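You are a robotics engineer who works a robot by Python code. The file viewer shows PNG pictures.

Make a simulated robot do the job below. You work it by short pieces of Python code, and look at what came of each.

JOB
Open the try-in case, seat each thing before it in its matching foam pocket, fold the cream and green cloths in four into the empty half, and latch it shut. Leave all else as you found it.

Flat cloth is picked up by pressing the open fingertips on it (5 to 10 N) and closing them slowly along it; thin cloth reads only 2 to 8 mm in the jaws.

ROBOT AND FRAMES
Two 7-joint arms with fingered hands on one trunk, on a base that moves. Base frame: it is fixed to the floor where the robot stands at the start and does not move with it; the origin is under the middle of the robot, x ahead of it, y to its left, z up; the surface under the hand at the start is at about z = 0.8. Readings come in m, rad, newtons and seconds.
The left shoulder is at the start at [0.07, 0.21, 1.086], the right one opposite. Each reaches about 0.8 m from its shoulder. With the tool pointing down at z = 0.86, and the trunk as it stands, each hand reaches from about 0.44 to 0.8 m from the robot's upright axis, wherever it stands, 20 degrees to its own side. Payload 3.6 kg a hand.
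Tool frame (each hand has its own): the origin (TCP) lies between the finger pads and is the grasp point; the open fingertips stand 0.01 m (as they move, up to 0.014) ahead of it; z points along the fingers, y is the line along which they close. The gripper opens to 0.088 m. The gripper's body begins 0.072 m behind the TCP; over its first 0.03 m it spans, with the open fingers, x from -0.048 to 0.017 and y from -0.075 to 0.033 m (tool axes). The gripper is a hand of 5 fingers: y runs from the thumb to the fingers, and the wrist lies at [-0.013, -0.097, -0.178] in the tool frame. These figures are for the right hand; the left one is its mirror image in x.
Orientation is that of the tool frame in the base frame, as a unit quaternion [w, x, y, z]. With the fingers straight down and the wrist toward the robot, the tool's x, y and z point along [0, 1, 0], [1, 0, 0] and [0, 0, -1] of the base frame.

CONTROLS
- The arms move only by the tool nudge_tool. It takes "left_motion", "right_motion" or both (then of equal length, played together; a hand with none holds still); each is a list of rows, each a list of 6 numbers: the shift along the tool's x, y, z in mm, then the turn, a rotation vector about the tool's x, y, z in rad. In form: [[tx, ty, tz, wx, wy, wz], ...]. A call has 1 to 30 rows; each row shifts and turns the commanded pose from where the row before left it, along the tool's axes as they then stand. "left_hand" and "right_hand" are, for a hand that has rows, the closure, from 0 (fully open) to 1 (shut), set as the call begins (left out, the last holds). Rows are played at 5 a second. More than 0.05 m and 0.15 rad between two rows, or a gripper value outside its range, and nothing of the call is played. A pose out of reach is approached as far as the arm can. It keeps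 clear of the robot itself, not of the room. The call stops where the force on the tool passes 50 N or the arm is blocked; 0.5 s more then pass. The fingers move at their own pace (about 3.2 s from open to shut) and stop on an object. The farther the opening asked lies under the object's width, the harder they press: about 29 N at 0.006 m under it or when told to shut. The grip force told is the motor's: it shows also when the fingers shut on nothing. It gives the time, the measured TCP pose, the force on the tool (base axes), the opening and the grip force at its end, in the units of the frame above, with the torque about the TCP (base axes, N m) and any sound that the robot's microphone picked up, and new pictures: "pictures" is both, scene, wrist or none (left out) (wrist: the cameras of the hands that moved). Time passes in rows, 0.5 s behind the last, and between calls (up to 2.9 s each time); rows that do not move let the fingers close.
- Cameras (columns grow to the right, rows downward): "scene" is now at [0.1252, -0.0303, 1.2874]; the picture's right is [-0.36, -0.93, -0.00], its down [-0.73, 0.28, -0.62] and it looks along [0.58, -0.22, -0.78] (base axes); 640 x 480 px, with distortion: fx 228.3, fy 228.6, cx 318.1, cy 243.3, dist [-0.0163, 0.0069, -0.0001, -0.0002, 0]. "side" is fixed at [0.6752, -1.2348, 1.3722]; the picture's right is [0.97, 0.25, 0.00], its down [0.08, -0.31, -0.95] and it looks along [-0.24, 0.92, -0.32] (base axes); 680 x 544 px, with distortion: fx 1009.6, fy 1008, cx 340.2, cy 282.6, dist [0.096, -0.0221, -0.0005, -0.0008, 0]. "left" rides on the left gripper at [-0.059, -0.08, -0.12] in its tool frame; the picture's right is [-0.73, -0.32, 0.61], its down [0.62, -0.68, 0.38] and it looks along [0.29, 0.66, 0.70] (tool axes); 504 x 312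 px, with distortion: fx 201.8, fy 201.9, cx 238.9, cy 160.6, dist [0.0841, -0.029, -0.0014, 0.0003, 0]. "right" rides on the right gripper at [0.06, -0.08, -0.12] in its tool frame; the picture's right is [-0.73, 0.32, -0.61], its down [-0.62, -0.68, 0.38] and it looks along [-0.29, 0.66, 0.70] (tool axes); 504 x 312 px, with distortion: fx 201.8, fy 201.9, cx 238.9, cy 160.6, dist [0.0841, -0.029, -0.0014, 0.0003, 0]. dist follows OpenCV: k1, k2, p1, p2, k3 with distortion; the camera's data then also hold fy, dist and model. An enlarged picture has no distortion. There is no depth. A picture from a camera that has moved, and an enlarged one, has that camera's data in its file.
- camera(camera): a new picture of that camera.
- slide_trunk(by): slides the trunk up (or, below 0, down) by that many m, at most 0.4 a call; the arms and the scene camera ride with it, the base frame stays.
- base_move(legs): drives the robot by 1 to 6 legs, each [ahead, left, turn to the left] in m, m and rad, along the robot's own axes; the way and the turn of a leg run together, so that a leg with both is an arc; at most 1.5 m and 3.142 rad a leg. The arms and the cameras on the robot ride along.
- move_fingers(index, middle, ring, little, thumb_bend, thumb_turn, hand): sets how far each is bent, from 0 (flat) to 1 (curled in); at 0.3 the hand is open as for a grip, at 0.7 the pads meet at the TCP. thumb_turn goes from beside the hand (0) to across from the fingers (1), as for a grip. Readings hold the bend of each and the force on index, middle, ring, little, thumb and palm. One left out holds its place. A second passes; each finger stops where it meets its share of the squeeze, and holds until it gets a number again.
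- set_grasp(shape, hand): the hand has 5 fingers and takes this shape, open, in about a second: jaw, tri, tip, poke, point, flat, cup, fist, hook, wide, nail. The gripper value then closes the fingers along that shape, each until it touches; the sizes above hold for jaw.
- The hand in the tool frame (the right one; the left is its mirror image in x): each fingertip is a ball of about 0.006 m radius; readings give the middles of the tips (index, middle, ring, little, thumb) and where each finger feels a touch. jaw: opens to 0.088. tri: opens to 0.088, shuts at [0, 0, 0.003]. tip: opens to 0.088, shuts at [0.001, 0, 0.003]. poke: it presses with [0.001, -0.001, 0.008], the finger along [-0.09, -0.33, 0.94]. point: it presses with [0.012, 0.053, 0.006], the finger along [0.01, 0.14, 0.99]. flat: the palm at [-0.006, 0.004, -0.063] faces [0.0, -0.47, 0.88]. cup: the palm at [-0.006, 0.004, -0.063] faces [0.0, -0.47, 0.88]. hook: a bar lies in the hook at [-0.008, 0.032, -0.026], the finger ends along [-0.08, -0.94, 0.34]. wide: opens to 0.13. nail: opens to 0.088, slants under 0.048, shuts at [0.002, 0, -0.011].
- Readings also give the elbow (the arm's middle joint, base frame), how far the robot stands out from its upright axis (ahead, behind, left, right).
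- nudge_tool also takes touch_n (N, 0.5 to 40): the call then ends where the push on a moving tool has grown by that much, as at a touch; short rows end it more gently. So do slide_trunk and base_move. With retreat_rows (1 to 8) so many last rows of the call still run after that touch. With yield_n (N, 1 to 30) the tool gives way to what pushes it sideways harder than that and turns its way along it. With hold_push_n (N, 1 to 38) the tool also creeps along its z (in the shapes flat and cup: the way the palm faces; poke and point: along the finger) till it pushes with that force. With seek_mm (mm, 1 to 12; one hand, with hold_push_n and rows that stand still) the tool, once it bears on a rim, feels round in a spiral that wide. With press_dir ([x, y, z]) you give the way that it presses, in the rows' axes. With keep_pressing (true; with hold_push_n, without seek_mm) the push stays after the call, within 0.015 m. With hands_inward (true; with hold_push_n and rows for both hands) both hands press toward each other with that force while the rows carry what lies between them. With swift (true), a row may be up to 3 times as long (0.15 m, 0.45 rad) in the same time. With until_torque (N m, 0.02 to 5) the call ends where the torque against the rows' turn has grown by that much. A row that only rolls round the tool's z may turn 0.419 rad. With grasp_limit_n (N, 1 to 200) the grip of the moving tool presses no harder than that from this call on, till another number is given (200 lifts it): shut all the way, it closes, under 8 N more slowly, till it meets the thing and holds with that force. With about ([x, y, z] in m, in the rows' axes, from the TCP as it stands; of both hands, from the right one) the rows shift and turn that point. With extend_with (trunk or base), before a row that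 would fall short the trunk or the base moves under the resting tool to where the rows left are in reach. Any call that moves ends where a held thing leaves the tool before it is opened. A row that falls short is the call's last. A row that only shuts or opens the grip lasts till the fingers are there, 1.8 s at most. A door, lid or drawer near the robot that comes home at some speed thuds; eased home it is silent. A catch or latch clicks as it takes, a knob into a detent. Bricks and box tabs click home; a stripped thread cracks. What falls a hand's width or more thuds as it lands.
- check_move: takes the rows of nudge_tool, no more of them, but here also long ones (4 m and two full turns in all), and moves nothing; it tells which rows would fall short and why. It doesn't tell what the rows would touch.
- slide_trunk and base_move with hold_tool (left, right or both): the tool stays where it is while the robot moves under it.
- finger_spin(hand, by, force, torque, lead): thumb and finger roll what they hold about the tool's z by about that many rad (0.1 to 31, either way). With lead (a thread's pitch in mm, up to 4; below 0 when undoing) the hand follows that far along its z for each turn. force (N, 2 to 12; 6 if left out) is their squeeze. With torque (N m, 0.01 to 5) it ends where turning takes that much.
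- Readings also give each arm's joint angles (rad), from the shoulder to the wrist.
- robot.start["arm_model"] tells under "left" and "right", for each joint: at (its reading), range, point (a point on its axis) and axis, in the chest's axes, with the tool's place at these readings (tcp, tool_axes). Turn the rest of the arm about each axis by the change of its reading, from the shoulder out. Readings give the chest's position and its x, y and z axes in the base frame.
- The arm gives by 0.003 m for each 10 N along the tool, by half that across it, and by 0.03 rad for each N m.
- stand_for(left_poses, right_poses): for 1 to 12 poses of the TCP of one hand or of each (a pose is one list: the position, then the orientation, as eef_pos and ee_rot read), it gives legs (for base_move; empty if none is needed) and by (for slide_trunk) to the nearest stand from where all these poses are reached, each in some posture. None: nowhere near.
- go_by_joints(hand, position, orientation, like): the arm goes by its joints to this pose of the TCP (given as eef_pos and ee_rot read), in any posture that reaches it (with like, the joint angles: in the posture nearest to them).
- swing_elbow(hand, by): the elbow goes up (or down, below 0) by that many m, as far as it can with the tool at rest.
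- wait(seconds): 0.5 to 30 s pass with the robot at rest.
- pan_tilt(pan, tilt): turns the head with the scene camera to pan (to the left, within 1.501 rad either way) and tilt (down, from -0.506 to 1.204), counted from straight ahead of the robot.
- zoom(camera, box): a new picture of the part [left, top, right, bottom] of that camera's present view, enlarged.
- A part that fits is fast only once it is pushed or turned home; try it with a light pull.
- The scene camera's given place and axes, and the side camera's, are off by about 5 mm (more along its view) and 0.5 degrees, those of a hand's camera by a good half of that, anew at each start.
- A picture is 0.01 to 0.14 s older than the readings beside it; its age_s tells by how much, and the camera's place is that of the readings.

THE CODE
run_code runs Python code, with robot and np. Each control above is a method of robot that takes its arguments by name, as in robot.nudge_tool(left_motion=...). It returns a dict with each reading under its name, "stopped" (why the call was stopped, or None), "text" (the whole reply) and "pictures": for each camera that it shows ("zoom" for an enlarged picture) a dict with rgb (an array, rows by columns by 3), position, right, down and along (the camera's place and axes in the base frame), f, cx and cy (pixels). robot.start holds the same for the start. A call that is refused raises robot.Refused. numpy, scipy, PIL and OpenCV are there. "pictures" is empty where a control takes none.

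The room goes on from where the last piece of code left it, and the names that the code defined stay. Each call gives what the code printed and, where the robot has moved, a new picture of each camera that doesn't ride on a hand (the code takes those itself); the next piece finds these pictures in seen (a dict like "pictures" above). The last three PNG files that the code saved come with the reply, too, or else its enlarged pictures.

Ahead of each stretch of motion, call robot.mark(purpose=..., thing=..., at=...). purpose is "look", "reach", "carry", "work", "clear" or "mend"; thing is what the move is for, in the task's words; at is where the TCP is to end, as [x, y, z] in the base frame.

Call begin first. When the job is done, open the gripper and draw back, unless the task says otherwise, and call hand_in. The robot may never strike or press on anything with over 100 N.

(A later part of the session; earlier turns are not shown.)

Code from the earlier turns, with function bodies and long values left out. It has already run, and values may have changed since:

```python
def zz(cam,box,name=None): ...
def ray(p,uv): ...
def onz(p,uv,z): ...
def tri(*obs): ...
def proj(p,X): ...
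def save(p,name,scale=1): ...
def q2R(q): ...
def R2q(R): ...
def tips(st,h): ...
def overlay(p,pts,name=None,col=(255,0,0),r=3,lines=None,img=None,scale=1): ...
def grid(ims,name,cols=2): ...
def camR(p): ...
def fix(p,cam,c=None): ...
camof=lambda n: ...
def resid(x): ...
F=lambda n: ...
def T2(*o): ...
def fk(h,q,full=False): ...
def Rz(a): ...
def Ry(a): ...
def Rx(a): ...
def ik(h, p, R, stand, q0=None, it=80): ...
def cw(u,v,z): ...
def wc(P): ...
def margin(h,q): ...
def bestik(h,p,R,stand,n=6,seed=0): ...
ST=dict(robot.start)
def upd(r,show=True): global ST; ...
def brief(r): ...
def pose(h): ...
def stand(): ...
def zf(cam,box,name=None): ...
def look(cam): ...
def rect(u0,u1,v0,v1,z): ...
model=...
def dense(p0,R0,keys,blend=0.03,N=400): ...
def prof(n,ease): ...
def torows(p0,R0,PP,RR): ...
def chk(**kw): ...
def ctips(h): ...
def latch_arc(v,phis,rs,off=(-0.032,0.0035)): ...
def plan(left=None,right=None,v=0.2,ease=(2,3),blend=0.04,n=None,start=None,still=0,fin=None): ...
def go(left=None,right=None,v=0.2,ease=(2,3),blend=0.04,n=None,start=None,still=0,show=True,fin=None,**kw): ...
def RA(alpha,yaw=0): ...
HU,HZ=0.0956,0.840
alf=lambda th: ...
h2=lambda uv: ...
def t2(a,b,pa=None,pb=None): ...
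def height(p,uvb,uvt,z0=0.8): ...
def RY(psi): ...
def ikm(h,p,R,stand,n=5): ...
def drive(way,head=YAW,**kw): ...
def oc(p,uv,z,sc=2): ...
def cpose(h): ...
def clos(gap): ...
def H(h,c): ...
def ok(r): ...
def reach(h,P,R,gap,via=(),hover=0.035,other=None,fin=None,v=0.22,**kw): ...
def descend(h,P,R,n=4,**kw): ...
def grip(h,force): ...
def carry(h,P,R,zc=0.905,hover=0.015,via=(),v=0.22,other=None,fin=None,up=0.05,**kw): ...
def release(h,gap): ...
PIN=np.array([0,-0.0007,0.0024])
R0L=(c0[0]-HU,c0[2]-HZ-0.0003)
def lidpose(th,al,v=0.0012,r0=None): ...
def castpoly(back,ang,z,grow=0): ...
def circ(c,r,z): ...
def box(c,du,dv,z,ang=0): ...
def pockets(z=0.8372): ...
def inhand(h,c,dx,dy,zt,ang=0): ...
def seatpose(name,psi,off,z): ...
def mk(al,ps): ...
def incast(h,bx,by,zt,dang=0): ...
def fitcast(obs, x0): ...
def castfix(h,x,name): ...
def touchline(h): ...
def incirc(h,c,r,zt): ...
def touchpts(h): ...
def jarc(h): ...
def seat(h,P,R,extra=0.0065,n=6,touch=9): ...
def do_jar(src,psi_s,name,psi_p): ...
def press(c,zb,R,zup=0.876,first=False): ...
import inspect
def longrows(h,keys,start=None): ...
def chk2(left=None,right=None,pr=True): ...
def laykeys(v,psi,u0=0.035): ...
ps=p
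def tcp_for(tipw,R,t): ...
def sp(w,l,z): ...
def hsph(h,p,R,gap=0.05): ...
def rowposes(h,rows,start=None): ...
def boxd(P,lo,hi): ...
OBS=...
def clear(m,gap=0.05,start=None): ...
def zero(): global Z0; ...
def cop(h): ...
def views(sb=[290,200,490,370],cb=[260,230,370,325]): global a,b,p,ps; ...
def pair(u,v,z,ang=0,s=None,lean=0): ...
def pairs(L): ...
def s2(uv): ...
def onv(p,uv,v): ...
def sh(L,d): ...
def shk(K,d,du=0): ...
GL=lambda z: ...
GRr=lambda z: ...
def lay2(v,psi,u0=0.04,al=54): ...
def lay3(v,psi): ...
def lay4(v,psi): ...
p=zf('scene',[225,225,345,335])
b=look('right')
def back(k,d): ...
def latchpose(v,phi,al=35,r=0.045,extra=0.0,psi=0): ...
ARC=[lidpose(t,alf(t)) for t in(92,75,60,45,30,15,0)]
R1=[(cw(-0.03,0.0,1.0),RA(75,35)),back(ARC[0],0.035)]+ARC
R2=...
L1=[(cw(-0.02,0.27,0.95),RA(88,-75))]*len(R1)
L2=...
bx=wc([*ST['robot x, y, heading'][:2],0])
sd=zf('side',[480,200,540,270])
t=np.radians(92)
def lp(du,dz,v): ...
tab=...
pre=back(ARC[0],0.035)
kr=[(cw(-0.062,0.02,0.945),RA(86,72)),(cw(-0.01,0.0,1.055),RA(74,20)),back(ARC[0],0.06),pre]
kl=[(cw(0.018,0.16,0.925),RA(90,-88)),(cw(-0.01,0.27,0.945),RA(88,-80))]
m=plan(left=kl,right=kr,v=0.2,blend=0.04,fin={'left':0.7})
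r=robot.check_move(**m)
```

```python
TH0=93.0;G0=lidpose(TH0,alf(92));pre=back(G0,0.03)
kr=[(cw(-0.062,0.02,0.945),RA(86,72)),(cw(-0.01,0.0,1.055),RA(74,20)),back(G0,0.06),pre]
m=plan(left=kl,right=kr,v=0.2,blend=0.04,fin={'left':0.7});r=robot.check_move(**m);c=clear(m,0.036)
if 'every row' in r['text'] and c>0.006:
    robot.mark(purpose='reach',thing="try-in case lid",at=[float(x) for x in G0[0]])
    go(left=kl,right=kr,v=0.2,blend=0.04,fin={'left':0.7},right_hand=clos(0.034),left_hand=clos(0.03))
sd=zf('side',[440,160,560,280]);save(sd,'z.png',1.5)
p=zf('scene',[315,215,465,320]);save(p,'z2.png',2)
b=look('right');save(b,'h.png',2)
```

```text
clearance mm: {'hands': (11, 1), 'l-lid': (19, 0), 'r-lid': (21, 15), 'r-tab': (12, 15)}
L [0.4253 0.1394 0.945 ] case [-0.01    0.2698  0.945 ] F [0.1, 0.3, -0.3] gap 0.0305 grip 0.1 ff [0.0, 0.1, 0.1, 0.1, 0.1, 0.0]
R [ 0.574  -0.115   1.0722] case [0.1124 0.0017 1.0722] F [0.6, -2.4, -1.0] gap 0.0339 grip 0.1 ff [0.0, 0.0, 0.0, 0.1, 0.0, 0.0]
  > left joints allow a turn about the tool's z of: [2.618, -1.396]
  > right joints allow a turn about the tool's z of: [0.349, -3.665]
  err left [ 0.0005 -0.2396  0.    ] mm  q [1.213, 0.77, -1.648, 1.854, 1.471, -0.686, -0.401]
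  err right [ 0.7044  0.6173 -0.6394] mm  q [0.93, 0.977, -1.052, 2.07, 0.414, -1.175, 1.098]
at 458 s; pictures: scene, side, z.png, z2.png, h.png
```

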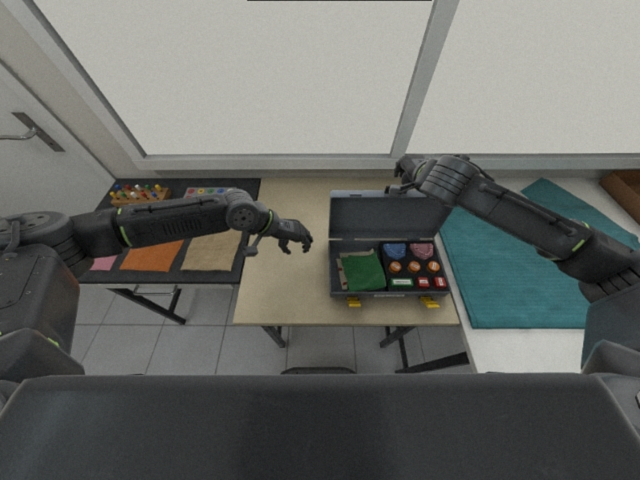

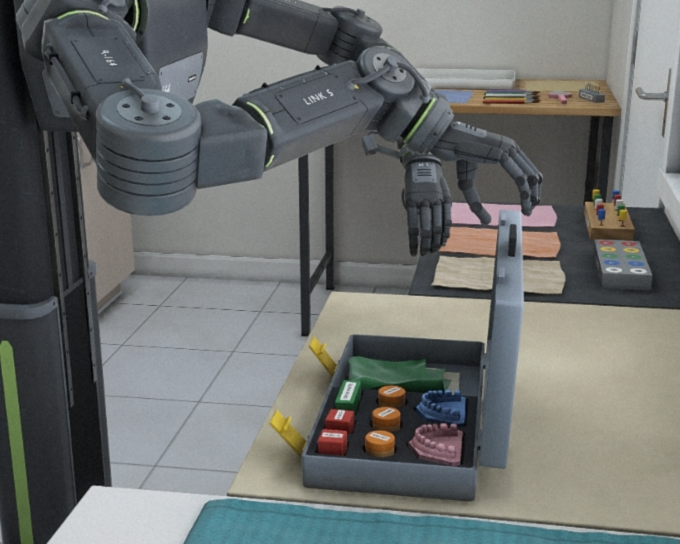

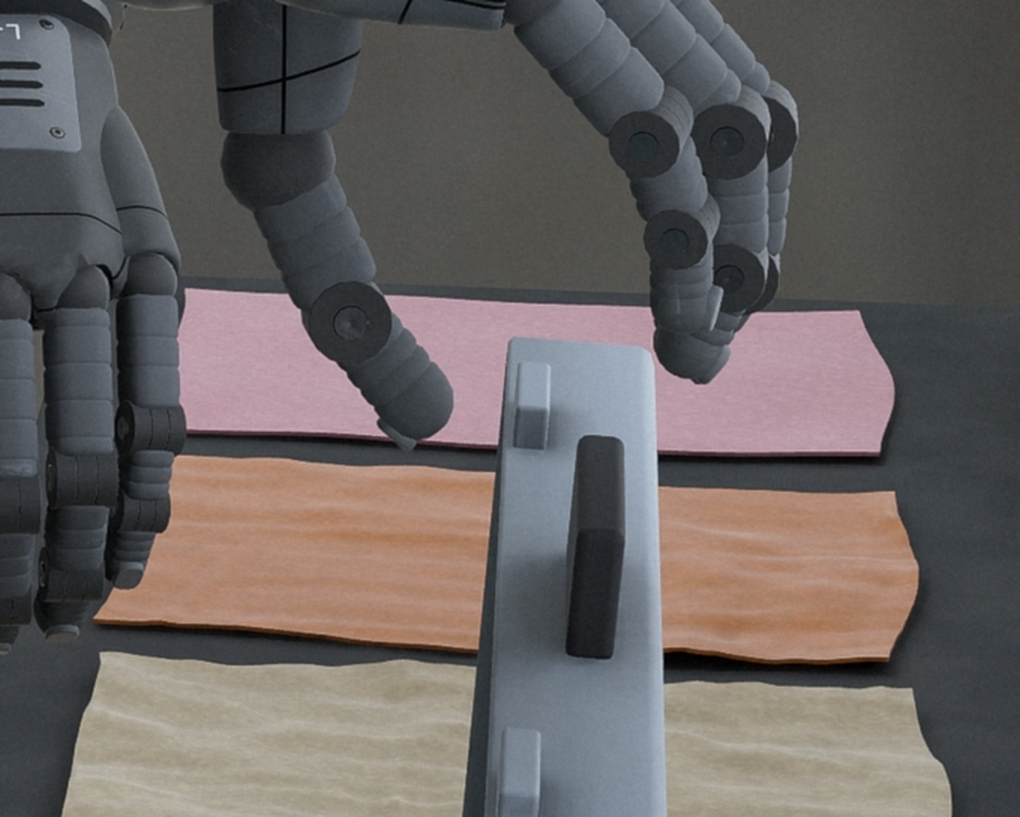

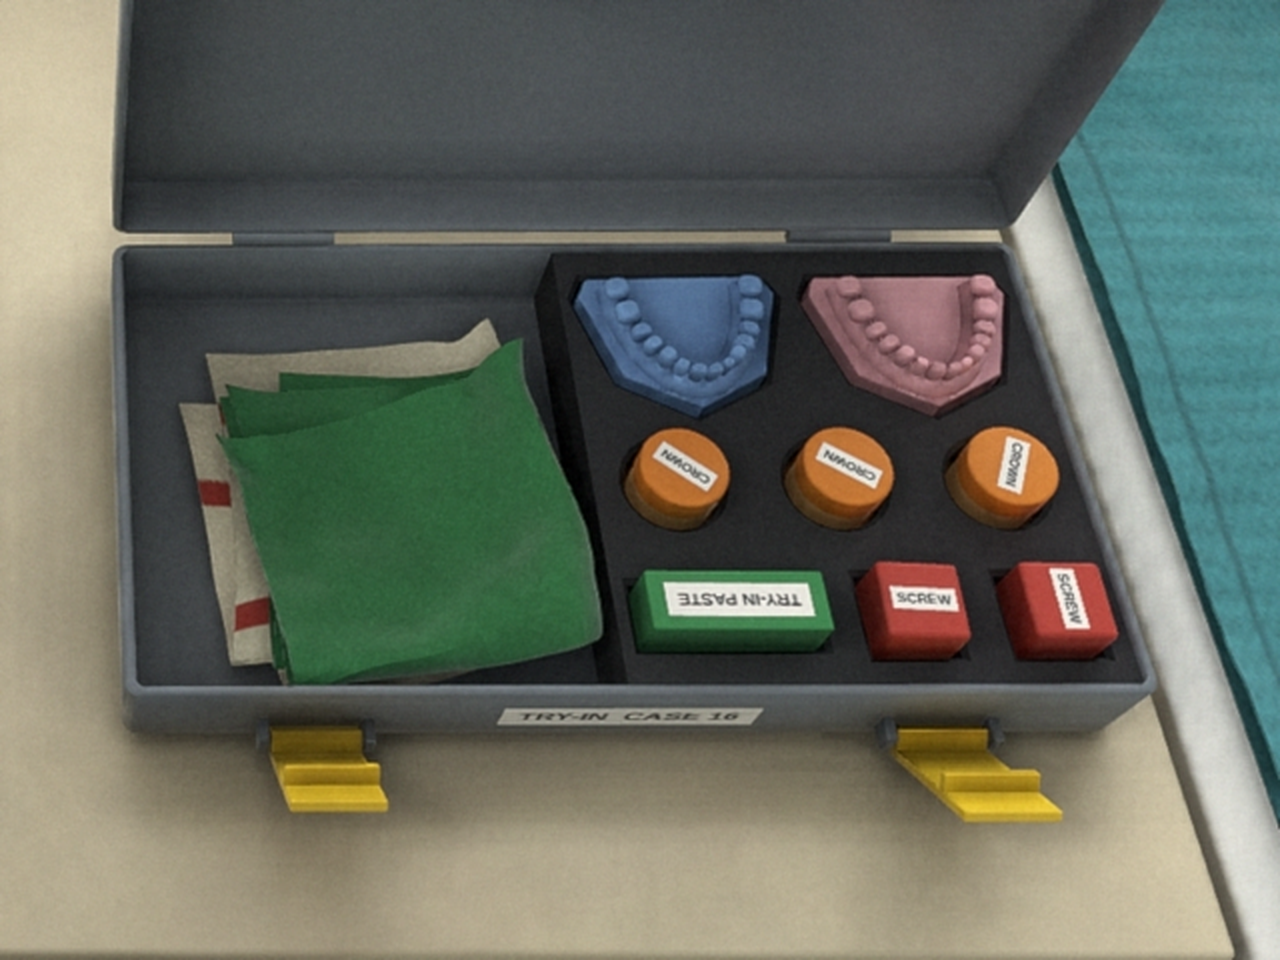

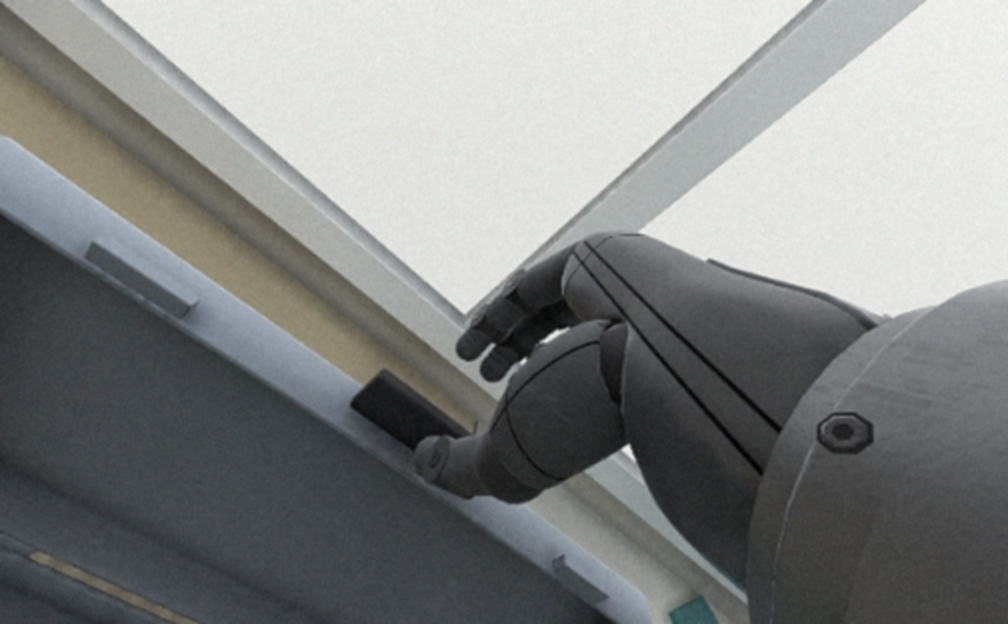

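```python
r=go(right=[G0],n=4,ease=(1,2),right_hand=clos(0.022))
print(ctips('right'))
if r['stopped'] is None and np.linalg.norm(ST['right_wrist_force'])<6:
    grip('right',14)
sd=zf('side',[440,160,560,280]);save(sd,'z.png',1.5)
```

```text
L [0.4253 0.1395 0.9449] case [-0.01    0.2699  0.9449] F [0.4, 0.0, 0.0] gap 0.0305 grip 0.1 ff [0.0, 0.0, 0.1, 0.1, 0.1, 0.0]
R [ 0.5827 -0.1149  1.0438] case [0.1211 0.001  1.0438] F [0.2, -2.0, -0.5] gap 0.0221 grip 0.1 ff [0.0, 0.1, 0.0, 0.0, 0.3, 0.0]
  > right joints allow a turn about the tool's z of: [0.349, -3.665]
  err right [-0.3135 -0.2613 -0.6738] mm  q [0.899, 0.955, -1.096, 2.009, 0.339, -1.112, 1.136]
[[ 0.1384  0.0062  1.0466]
 [ 0.1388 -0.0084  1.047 ]
 [ 0.1374 -0.0218  1.0499]
 [ 0.1357 -0.0344  1.0595]
 [ 0.1048  0.0013  1.0358]]
L [0.4254 0.1395 0.9448] case [-0.0099  0.2699  0.9448] F [0.7, 0.1, -0.4] gap 0.0305 grip 0.0 ff [0.1, 0.0, 0.1, 0.0, 0.0, 0.0]
R [ 0.5828 -0.1151  1.0435] case [0.1212 0.0008 1.0435] F [1.2, -2.4, -0.9] gap 0.0057 grip 13.7 ff [7.3, 3.5, 1.8, 0.1, 12.3, 0.0]
  > right joints allow a turn about the tool's z of: [0.349, -3.665]
[[0.0057, 0.0084, 0.002], [-0.0087, 0.0085, 0.0032], [-0.0227, 0.011, -0.0004], [-0.0341, 0.006, -0.0105], [-0.0008, -0.0065, 0.0012]]
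at 462 s; pictures: scene, side, z.png
```

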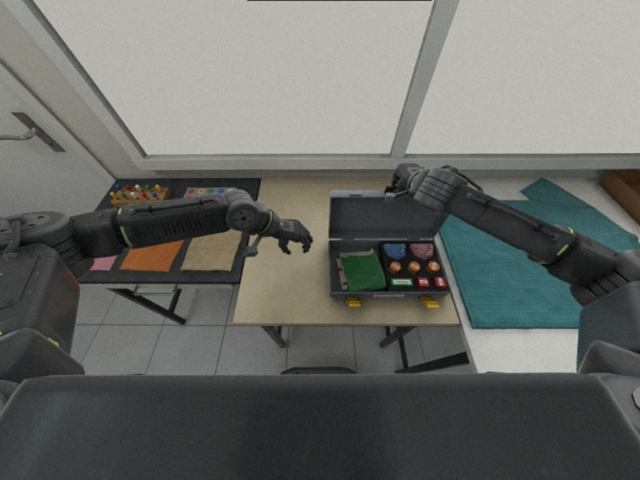

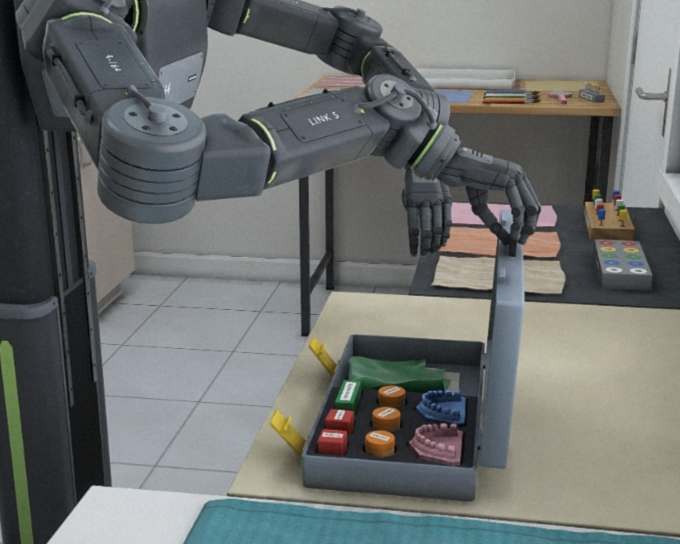

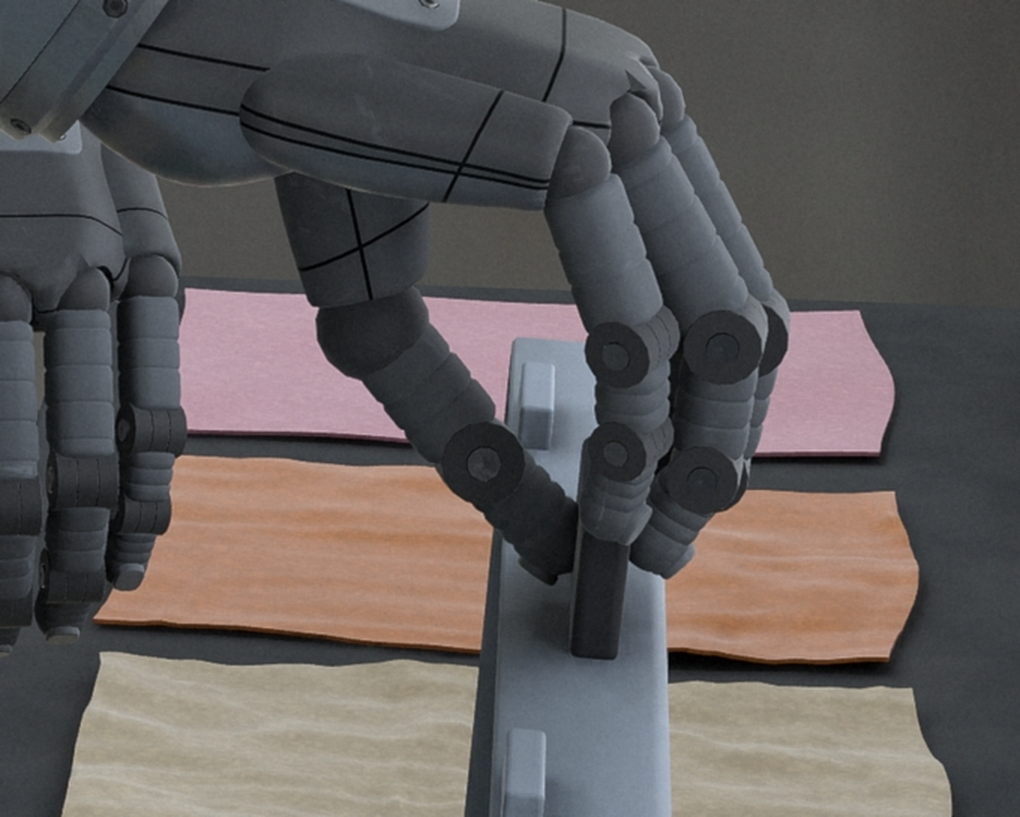

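```python
import inspect
print(cpose('right')); print(cpose('left'))
print({k:(v if k not in ('text','pictures') else None) for k,v in ST.items()} if isinstance(ST,dict) else ST)
```

```text
(array([ 0.5828, -0.1151,  1.0435]), array([[-0.0989,  0.9405,  0.3251],
       [ 0.9951,  0.0933,  0.0329],
       [ 0.0006,  0.3268, -0.9451]]))
(array([0.4254, 0.1395, 0.9448]), array([[ 0.9618,  0.2732,  0.0163],
       [ 0.2736, -0.9614, -0.03  ],
       [ 0.0075,  0.0334, -0.9994]]))
{'stopped': None, 'text': None, 'clock': 461.9, 'left_eef_pos': [0.4254, 0.1395, 0.9448], 'left_ee_rot': [0.016, 0.99, 0.138, 0.006], 'left_wrist_force': [0.7, 0.1, -0.4], 'left_wrist_torque': [-0.04, 0.07, -0.05], 'left_finger_gap': 0.0305, 'left_finger_force': 0.0, 'left_shape': 'jaw', 'left_bend': [0.57, 0.57, 0.56, 0.57, 0.56, 1.0], 'left_finger forces': [0.1, 0.0, 0.1, 0.0, 0.0, 0.0], 'left_fingertips': [[-0.0053, 0.0214, 0.0034], [0.0097, 0.0212, 0.0021], [0.0237, 0.0212, 0.0007], [0.0358, 0.0221, -0.0109], [0.0, -0.0217, 0.0018]], 'left_joint angles': [1.211, 0.77, -1.649, 1.852, 1.471, -0.684, -0.403], 'left_elbow': [0.238, 0.469, 1.199], 'right_eef_pos': [0.5828, -0.1151, 1.0435], 'right_ee_rot': [0.111, 0.662, 0.731, 0.123], 'right_wrist_force': [1.2, -2.4, -0.9], 'right_wrist_torque': [0.19, 0.04, 0.26], 'right_finger_gap': 0.0057, 'right_finger_force': 13.7, 'right_shape': 'jaw', 'right_bend': [0.68, 0.67, 0.66, 0.71, 0.68, 1.0], 'right_finger forces': [7.3, 3.5, 1.8, 0.1, 12.3, 0.0], 'right_fingertips': [[0.0057, 0.0084, 0.002], [-0.0087, 0.0085, 0.0032], [-0.0227, 0.011, -0.0004], [-0.0341, 0.006, -0.0105], [-0.0008, -0.0065, 0.0012]], 'right_joint angles': [0.901, 0.955, -1.096, 2.007, 0.34, -1.11, 1.134], 'right_elbow': [0.263, -0.381, 1.172], 'trunk travel left (down, up)': [-0.821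, 0.119], 'robot x, y, heading': [-0.0106, 0.0392, 0.102], 'stands out': [0.61, 0.27, 0.47, 0.52], 'chest position': [-0.0105, 0.0384, 1.2852], 'chest axes': [[0.9949, 0.1009, -0.0029], [-0.1009, 0.9949, 0.0003], [0.0029, -0.0001, 1.0]], 'head pan, tilt': [0.0, 0.998], 'pictures': None, 'arm_model': {'left': {'at': [2.40716, 0.09442, -2.05582, 1.28526, 1.90642, -1.19049, 1.07879], 'range': [[-1.15192, 2.96706], [-0.40143, 2.56563], [-2.56563, 2.56563], [0.03491, 2.51327], [-2.86234, 2.86234], [-1.41372, 1.41372], [-3.00197, 3.00197]], 'point': [[0.0678, 0.1441, 0.0001], [0.0678, 0.212, -0.0001], [0.1291, 0.2208, 0.0681], [0.2838, 0.2157, 0.2197], [0.3525, 0.1493, 0.2397], [0.4661, -0.0128, 0.2338], [0.4993, -0.0129, 0.1899]], 'axis': [[0.0, -1.0, 0.0016], [-0.7435, 0.0011, 0.6687], [-0.6657, -0.0955, -0.7401], [0.6284, 0.4632, -0.625], [-0.5737, 0.8185, 0.0298], [-0.703, -0.4735, -0.5307], [-0.6032, 0.0018, 0.7976]], 'slides': [False, False, False, False, False, False, False], 'tcp': [0.5633, -0.0258, 0.0562], 'tool_axes': [[0.0001, 1.0, -0.0021], [1.0, -0.0001, 0.0018], [0.0018, -0.0021, -1.0]]}, 'right': {'at': [0.60737, 2.08881, -0.4859, 2.17032, 1.77936, -0.87546, 0.40282], 'range': [[-1.15192, 2.96706], [-0.40143, 2.56563], [-2.56563, 2.56563], [0.03491, 2.51327], [-2.86234, 2.86234], [-1.41372, 1.41372], [-3.00197, 3.00197]], 'point': [[0.0678, -0.1406, 0.0005], [0.0678, -0.2086, 0.0006], [0.0418, -0.2885, 0.0381], [0.0088, -0.4816, 0.1306], [0.1062, -0.4784, 0.1352], [0.2944, -0.4191, 0.1182], [0.3276, -0.4193, 0.0743]], 'axis': [[0.0, -1.0, 0.0016], [-0.82, -0.0009, -0.5724], [-0.2834, -0.8682, 0.4073], [-0.0569, 0.4392, 0.8966], [0.9503, 0.2992, -0.0863], [0.3113, -0.9197, 0.2393], [0.6029, -0.0035, -0.7978]], 'slides': [False, False, False, False, False, False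, False], 'tcp': [0.3915, -0.4073, -0.0596], 'tool_axes': [[0.0016, 1.0, -0.0032], [1.0, -0.0016, 0.0013], [0.0013, -0.0032, -1.0]]}}, "left joints allow a turn about the tool's z of": [2.618, -1.396], "right joints allow a turn about the tool's z of": [0.349, -3.665], 'left_mean force': [0.29, -0.14, -0.33], 'left_still pressing with': 14, 'left_touch': [[-0.008, 0.0085, 0.0107], None, None, None, None], 'right_mean force': [0.59, -1.99, -0.6], 'right_touch': [[0.0049, 0.0054, 0.0019], [-0.0088, 0.0055, 0.0008], [-0.0229, 0.0068, -0.0014], None, [0.0008, -0.0031, 0.0033]], 'stopped in row 6 (right hand)': "the force on the tool changed by as much as was asked; the commanded pose now lies on the row's line, as far along as the tool got", 'right_still pressing with': 13, 'stopped in row 4 (left hand)': "the force on the tool changed by as much as was asked; the commanded pose now lies on the row's line, as far along as the tool got", 'stopped in row 3 (right hand)': 'the held thing left the tool; the commanded pose is now the measured one', 'stopped in row 5 (left hand)': "the force on the tool changed by as much as was asked; the commanded pose now lies on the row's line, as far along as the tool got", 'stopped in row 16 (right hand)': 'the held thing left the tool; the commanded pose is now the measured one', 'stopped in row 7 (left hand)': 'the held thing left the tool; the commanded pose is now the measured one'}
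at 462 s; pictures: none, as the robot has not moved
```

```python
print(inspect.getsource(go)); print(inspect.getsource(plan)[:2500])
print(OBS); print(R0L,PIN)
keys=[lidpose(t,alf(t)) for t in [85,75,65,55,45,35,25,15,8,4]]
m=plan(right=keys,v=0.10)
print(len(m['right_motion']))
r=robot.check_move(**m);print(r['text'])
clear(m,0.006)
print(wc(lidpose(0,25)[0]))
```

```text
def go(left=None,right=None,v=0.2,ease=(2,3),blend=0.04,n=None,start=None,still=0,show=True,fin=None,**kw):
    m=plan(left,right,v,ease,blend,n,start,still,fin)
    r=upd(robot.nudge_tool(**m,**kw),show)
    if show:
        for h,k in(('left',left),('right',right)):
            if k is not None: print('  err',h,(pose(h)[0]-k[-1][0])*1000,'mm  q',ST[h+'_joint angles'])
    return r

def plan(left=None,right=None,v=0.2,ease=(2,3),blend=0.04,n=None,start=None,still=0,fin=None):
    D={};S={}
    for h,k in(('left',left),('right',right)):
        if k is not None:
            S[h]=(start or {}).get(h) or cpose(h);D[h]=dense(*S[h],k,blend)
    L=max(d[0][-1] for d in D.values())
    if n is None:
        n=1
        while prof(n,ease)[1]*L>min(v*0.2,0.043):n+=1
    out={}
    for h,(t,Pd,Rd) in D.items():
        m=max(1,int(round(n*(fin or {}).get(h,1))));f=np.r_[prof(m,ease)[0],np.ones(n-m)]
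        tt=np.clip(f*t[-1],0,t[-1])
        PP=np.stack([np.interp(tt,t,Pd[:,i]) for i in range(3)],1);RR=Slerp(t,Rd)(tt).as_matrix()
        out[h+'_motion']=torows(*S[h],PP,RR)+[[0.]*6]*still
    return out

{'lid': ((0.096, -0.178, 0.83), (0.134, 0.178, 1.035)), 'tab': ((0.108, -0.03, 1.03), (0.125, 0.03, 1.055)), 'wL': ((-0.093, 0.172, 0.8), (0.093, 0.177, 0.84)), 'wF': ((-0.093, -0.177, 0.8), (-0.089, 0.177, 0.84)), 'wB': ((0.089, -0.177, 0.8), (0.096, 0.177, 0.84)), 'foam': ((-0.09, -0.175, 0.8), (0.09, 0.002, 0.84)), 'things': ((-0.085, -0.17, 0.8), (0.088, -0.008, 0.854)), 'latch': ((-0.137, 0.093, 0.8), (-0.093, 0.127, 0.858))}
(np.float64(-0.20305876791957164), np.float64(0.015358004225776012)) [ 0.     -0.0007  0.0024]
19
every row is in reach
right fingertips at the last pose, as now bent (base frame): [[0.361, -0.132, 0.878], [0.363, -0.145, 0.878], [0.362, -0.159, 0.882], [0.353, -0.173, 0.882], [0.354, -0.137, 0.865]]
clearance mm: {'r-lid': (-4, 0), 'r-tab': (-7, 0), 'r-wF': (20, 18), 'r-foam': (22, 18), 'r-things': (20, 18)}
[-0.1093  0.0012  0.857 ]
at 462 s; pictures: scene, side
```

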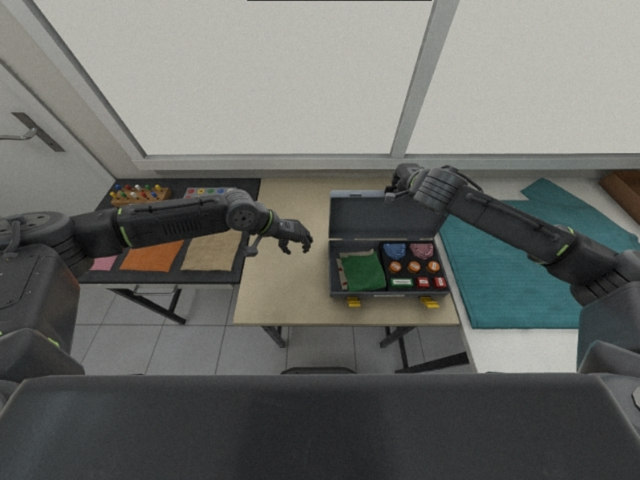

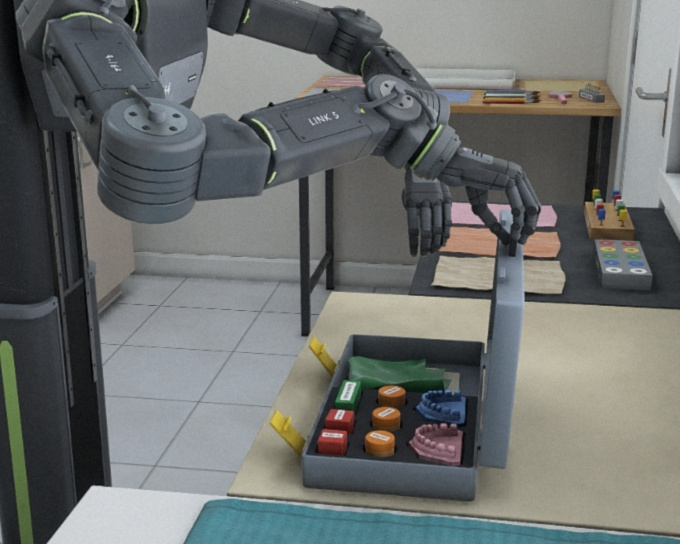

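```python
robot.mark(purpose='work',thing='try-in case lid',at=[float(x) for x in lidpose(0,25)[0]])
keys=[lidpose(t,alf(t)) for t in [85,75,65,55,45,35,25,15,8,4]]
r=go(right=keys,v=0.10,blend=0.01)
print(r['text'])
ps=zf('side',[260,300,540,520]);save(ps,'z.png',2)
p=zf('scene',[315,215,465,320]);save(p,'z2.png',2)
```

```text
L [0.4253 0.1397 0.9448] case [-0.01    0.2701  0.9448] F [0.1, -0.7, -0.2] gap 0.0305 grip 0.1 ff [0.0, 0.1, 0.0, 0.0, 0.0, 0.0]
R [ 0.3558 -0.1371  0.8717] case [-0.1069  0.0016  0.8717] F [3.6, -2.6, -0.2] gap 0.0039 grip 14.0 ff [11.8, 4.5, 0.3, 0.0, 16.3, 0.1]
  > right joints allow a turn about the tool's z of: [3.142, -1.571]
  err right [0.7917 0.4976 0.5015] mm  q [-0.253, 0.791, -0.977, 1.754, -1.833, -1.262, 2.309]
clock: 466.2
left_eef_pos: [0.4253, 0.1397, 0.9448]
left_ee_rot: [0.016, 0.99, 0.138, 0.006]
left_wrist_force: [0.1, -0.7, -0.2]
left_wrist_torque: [0.07, 0.02, -0.01]
left_finger_gap: 0.0305
left_finger_force: 0.1
left_shape: jaw
left_bend: [0.57, 0.57, 0.56, 0.57, 0.56, 1.0]
left_finger forces: [0.0, 0.1, 0.0, 0.0, 0.0, 0.0]
left_fingertips: [[-0.0053, 0.0214, 0.0034], [0.0097, 0.0212, 0.0021], [0.0237, 0.0212, 0.0007], [0.0358, 0.0221, -0.0109], [0.0, -0.0217, 0.0018]]
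left_joint angles: [1.211, 0.768, -1.648, 1.848, 1.477, -0.686, -0.408]
left_elbow: [0.239, 0.468, 1.198]
right_eef_pos: [0.3558, -0.1371, 0.8717]
right_ee_rot: [0.353, 0.57, 0.631, 0.39]
right_wrist_force: [3.6, -2.6, -0.2]
right_wrist_torque: [0.04, -0.29, 0.51]
right_finger_gap: 0.0039
right_finger_force: 14.0
right_shape: jaw
right_bend: [0.7, 0.69, 0.7, 0.71, 0.68, 1.0]
right_finger forces: [11.8, 4.5, 0.3, 0.0, 16.3, 0.1]
right_fingertips: [[0.0035, 0.0055, 0.0028], [-0.0094, 0.0085, 0.0024], [-0.0237, 0.0072, 0.0001], [-0.0343, 0.0059, -0.0101], [0.0007, -0.0099, 0.0023]]
right_touch: [[0.0039, 0.0036, 0.0036], [-0.0095, 0.0054, 0.006], [-0.0234, 0.0025, 0.0018], -, [0.001, -0.0075, -0.003]]
right_joint angles: [-0.253, 0.791, -0.977, 1.754, -1.833, -1.262, 2.309]
right_elbow: [0.055, -0.368, 1.055]
right joints allow a turn about the tool's z of: [3.142, -1.571]
trunk travel left (down, up): [-0.821, 0.119]
robot x, y, heading: [-0.0106, 0.0392, 0.102]
stands out: [0.5, 0.27, 0.47, 0.49]
chest position: [-0.0118, 0.0386, 1.2849]
chest axes: [[0.9949, 0.101, -0.0018], [-0.101, 0.9949, 0.0], [0.0018, 0.0001, 1.0]]
head pan, tilt: [0.0, 0.998]
at 466 s; pictures: scene, side, z.png, z2.png
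```

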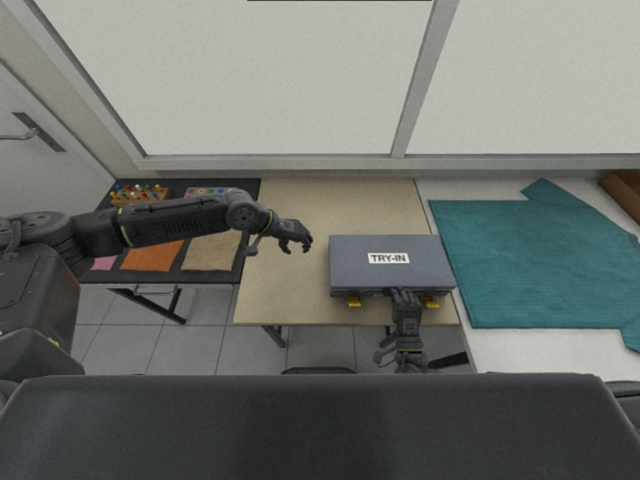

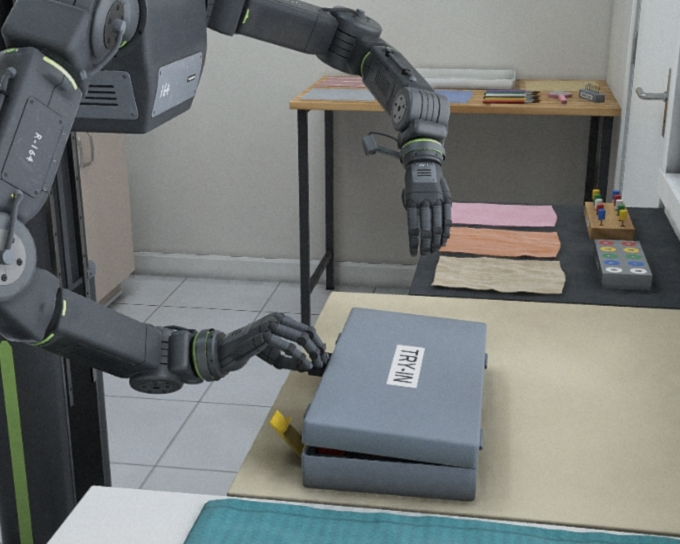

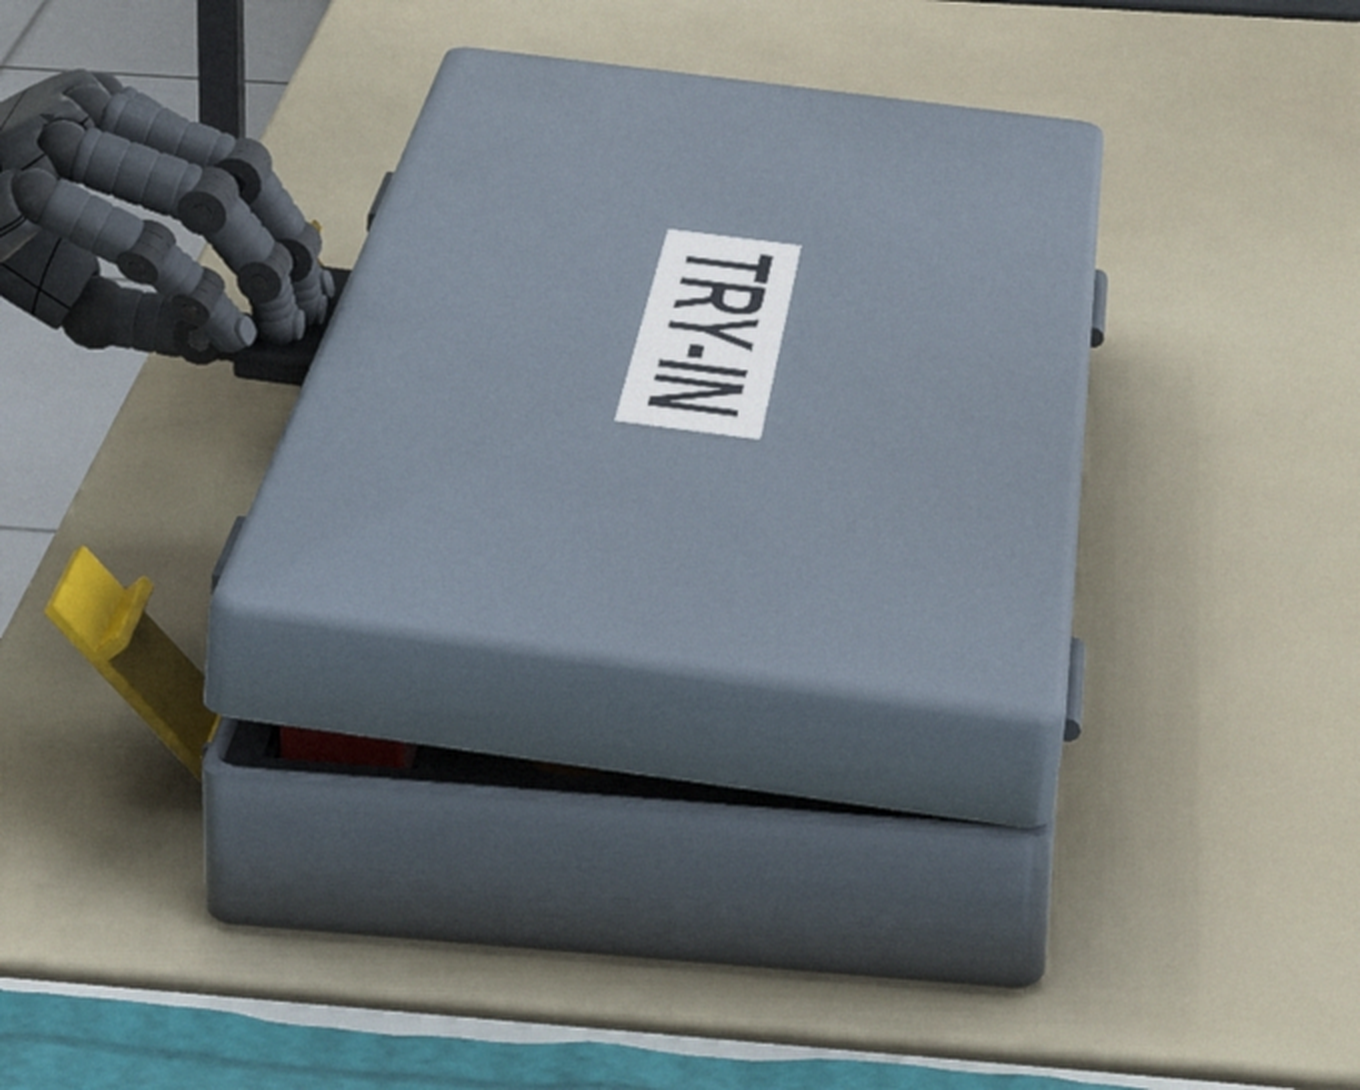

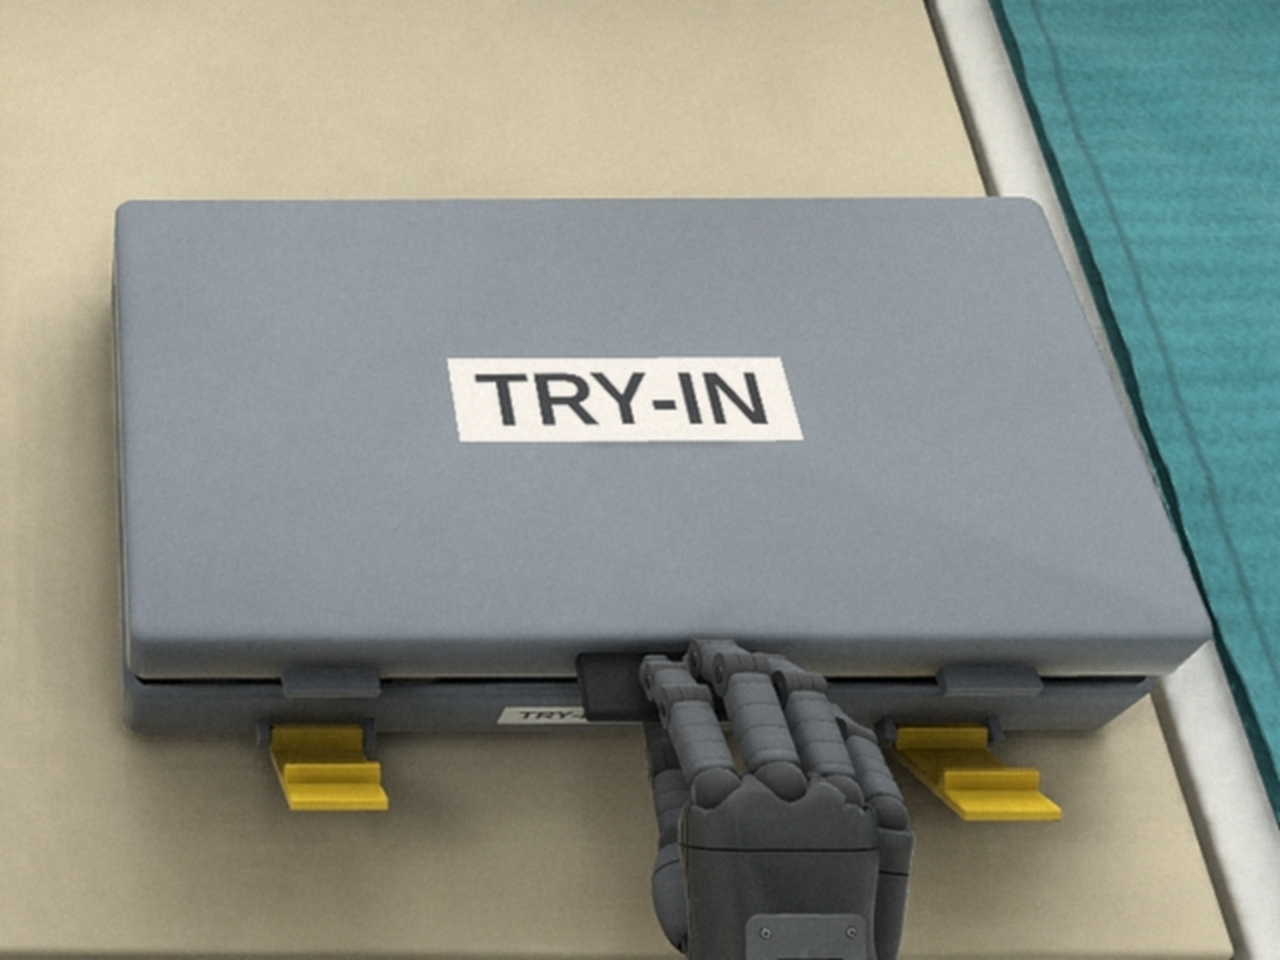

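```python
keys=[lidpose(t,alf(max(t,0))) for t in [2,0,-0.6]]
r=go(right=keys,v=0.02,blend=0.002,touch_n=6)
print([l for l in r['text'].split('\n') if 'sound' in l or 'stopped' in l or 'hear' in l])
ps=zf('side',[260,300,540,520]);save(ps,'z.png',2)
```

```text
STOPPED: stopped in row 7 (right hand): the force on the tool changed by as much as was asked; the commanded pose now lies on the row's line, as far along as the tool got
L [0.4252 0.1397 0.9447] case [-0.0101  0.2701  0.9447] F [0.0, -0.4, -0.4] gap 0.0305 grip 0.1 ff [0.0, 0.1, 0.0, 0.0, 0.0, 0.1]
R [ 0.353  -0.1372  0.8568] case [-0.1097  0.0018  0.8568] F [3.9, -2.8, 2.5] gap 0.0046 grip 14.3 ff [11.6, 4.4, 1.3, 0.1, 14.7, 0.0]
  > right joints allow a turn about the tool's z of: [3.142, -1.745]
  > stopped in row 7 (right hand): the force on the tool changed by as much as was asked; the commanded pose now lies on the row's line, as far along as the tool got
  err right [-0.2429  0.5754  1.9205] mm  q [-0.318, 0.702, -0.866, 1.655, -1.965, -1.225, 2.4]
["stopped in row 7 (right hand): the force on the tool changed by as much as was asked; the commanded pose now lies on the row's line, as far along as the tool got"]
at 468 s; pictures: scene, side, z.png
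```

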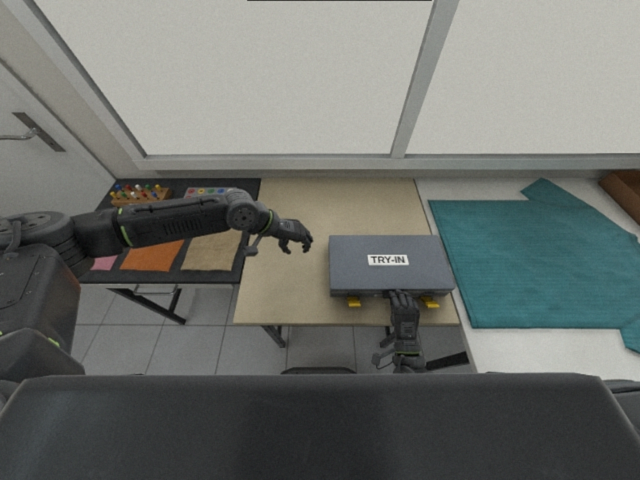

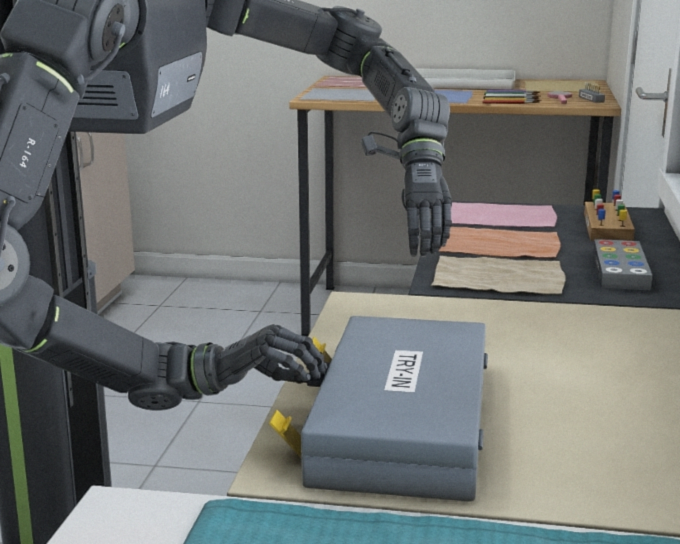

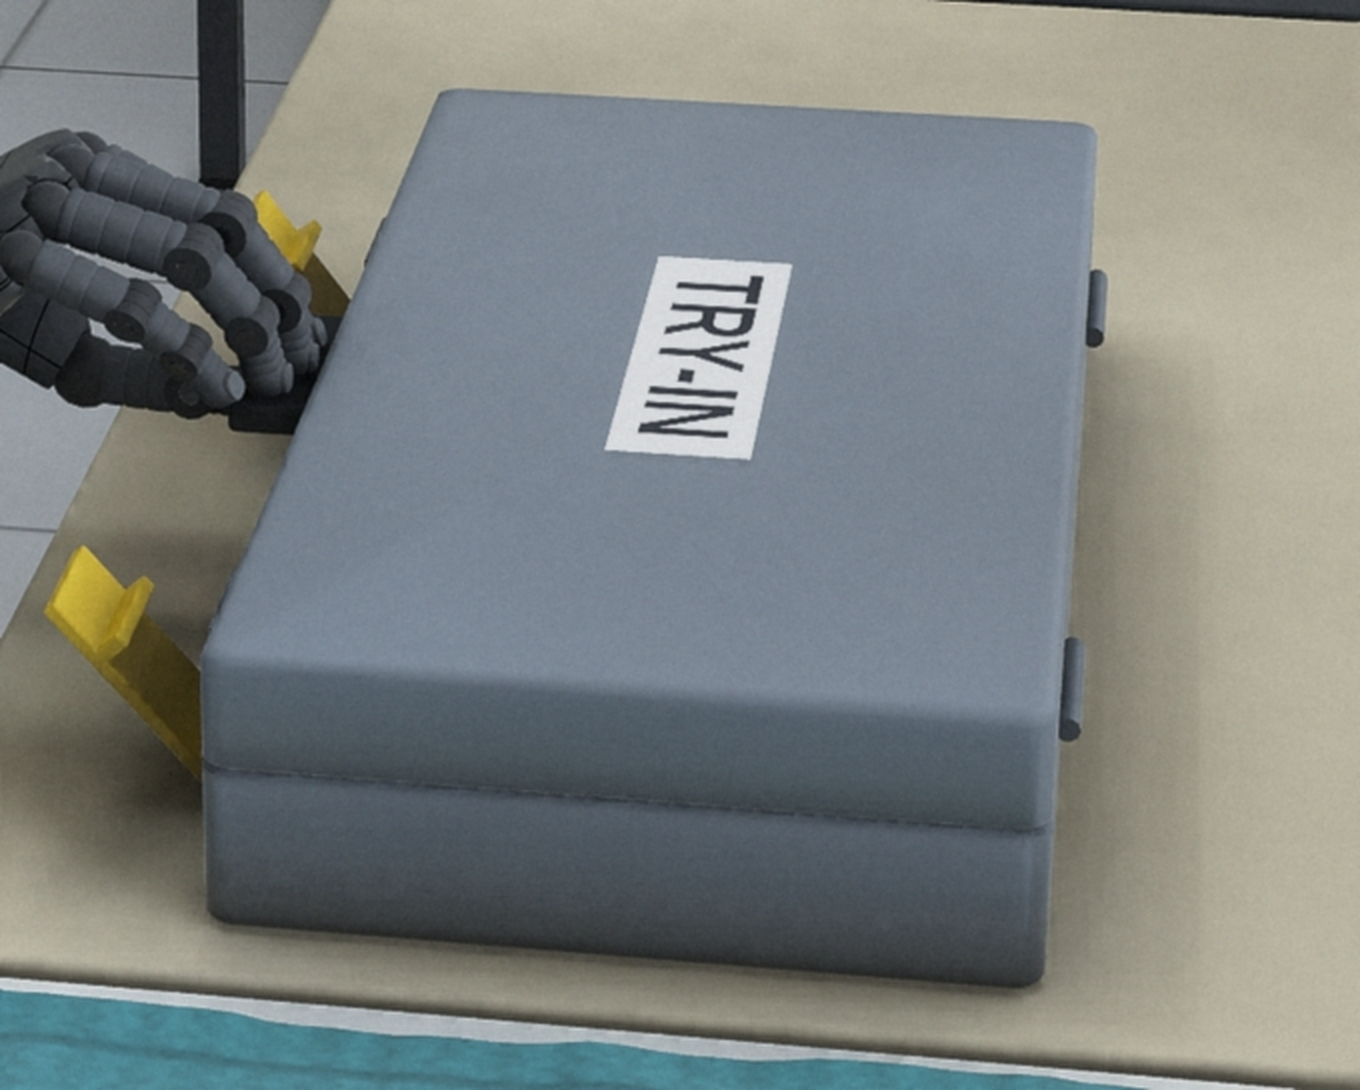

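```python
OBS_OPEN=dict(OBS)
OBS={'case':((-0.093,-0.177,0.80),(0.096,0.177,0.869)),'tab':((-0.115,-0.03,0.851),(-0.093,0.03,0.858)),
     'latchR':((-0.140,-0.127,0.8),(-0.093,-0.093,0.858)),'latchL':((-0.137,0.093,0.8),(-0.093,0.127,0.860))}
c=cpose('right');b=back(c,0.055)
print(wc(b[0]))
for vv in (-0.11,0.11):
    print('latch',vv, wc(latchpose(vv,45,extra=-0.012)[0]),wc(latchpose(vv,0)[0]))
    chk2(right=[b,latchpose(vv,45,extra=-0.012),latchpose(vv,20),latchpose(vv,0)])
for vv in (-0.09,-0.05,0.0,0.09):
  for psi in (-90,-70,-50):
    print('press',vv,psi)
    chk2(left=[(cw(0.0,vv,0.92),RY(psi)),(cw(0.0,vv,0.877),RY(psi))])
```

```text
[-0.1605  0.0024  0.8796]
latch -0.11 [-0.1548 -0.108   0.8245] [-0.1189 -0.108   0.8568]
    every row is in reach
latch 0.11 [-0.1548  0.112   0.8245] [-0.1189  0.112   0.8568]
    every row is in reach
press -0.09 -90
    left hand would fall short: row 1, 2 (row 1: joint 2 at its end (1 is at the shoulder); short by 0.032 m and 0.017 rad; no clear posture reaches the last pose from here; it does with the base 0.0 m ahead and -0.1 to the left; with extend_with the robot looks for a place from which the rows are in reach)
press -0.09 -70
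    left hand would fall short: row 1, 2 (row 1: the arm would meet the robot's body; short by 0.018 m and 0.017 rad; the last pose is in reach with the trunk moved by -0.2 m; with extend_with the robot looks for a place from which the rows are in reach)
press -0.09 -50
    left hand would fall short: row 1, 2 (row 1: the arm would meet the robot's body; short by 0.021 m and 0.035 rad; the last pose is in reach with the trunk moved by -0.15 m; with extend_with the robot looks for a place from which the rows are in reach)
press -0.05 -90
    left hand would fall short: row 2 (row 2: the arm would meet the robot's body; short by 0.031 m and 0.0 rad; the last pose is in reach with the trunk moved by -0.15 m; with extend_with the robot looks for a place from which the rows are in reach)
press -0.05 -70
    every row is in reach
press -0.05 -50
    every row is in reach
press 0.0 -90
    every row is in reach
press 0.0 -70
    every row is in reach
press 0.0 -50
    every row is in reach
press 0.09 -90
    every row is in reach
press 0.09 -70
    every row is in reach
press 0.09 -50
    every row is in reach
at 468 s; pictures: scene, side
```

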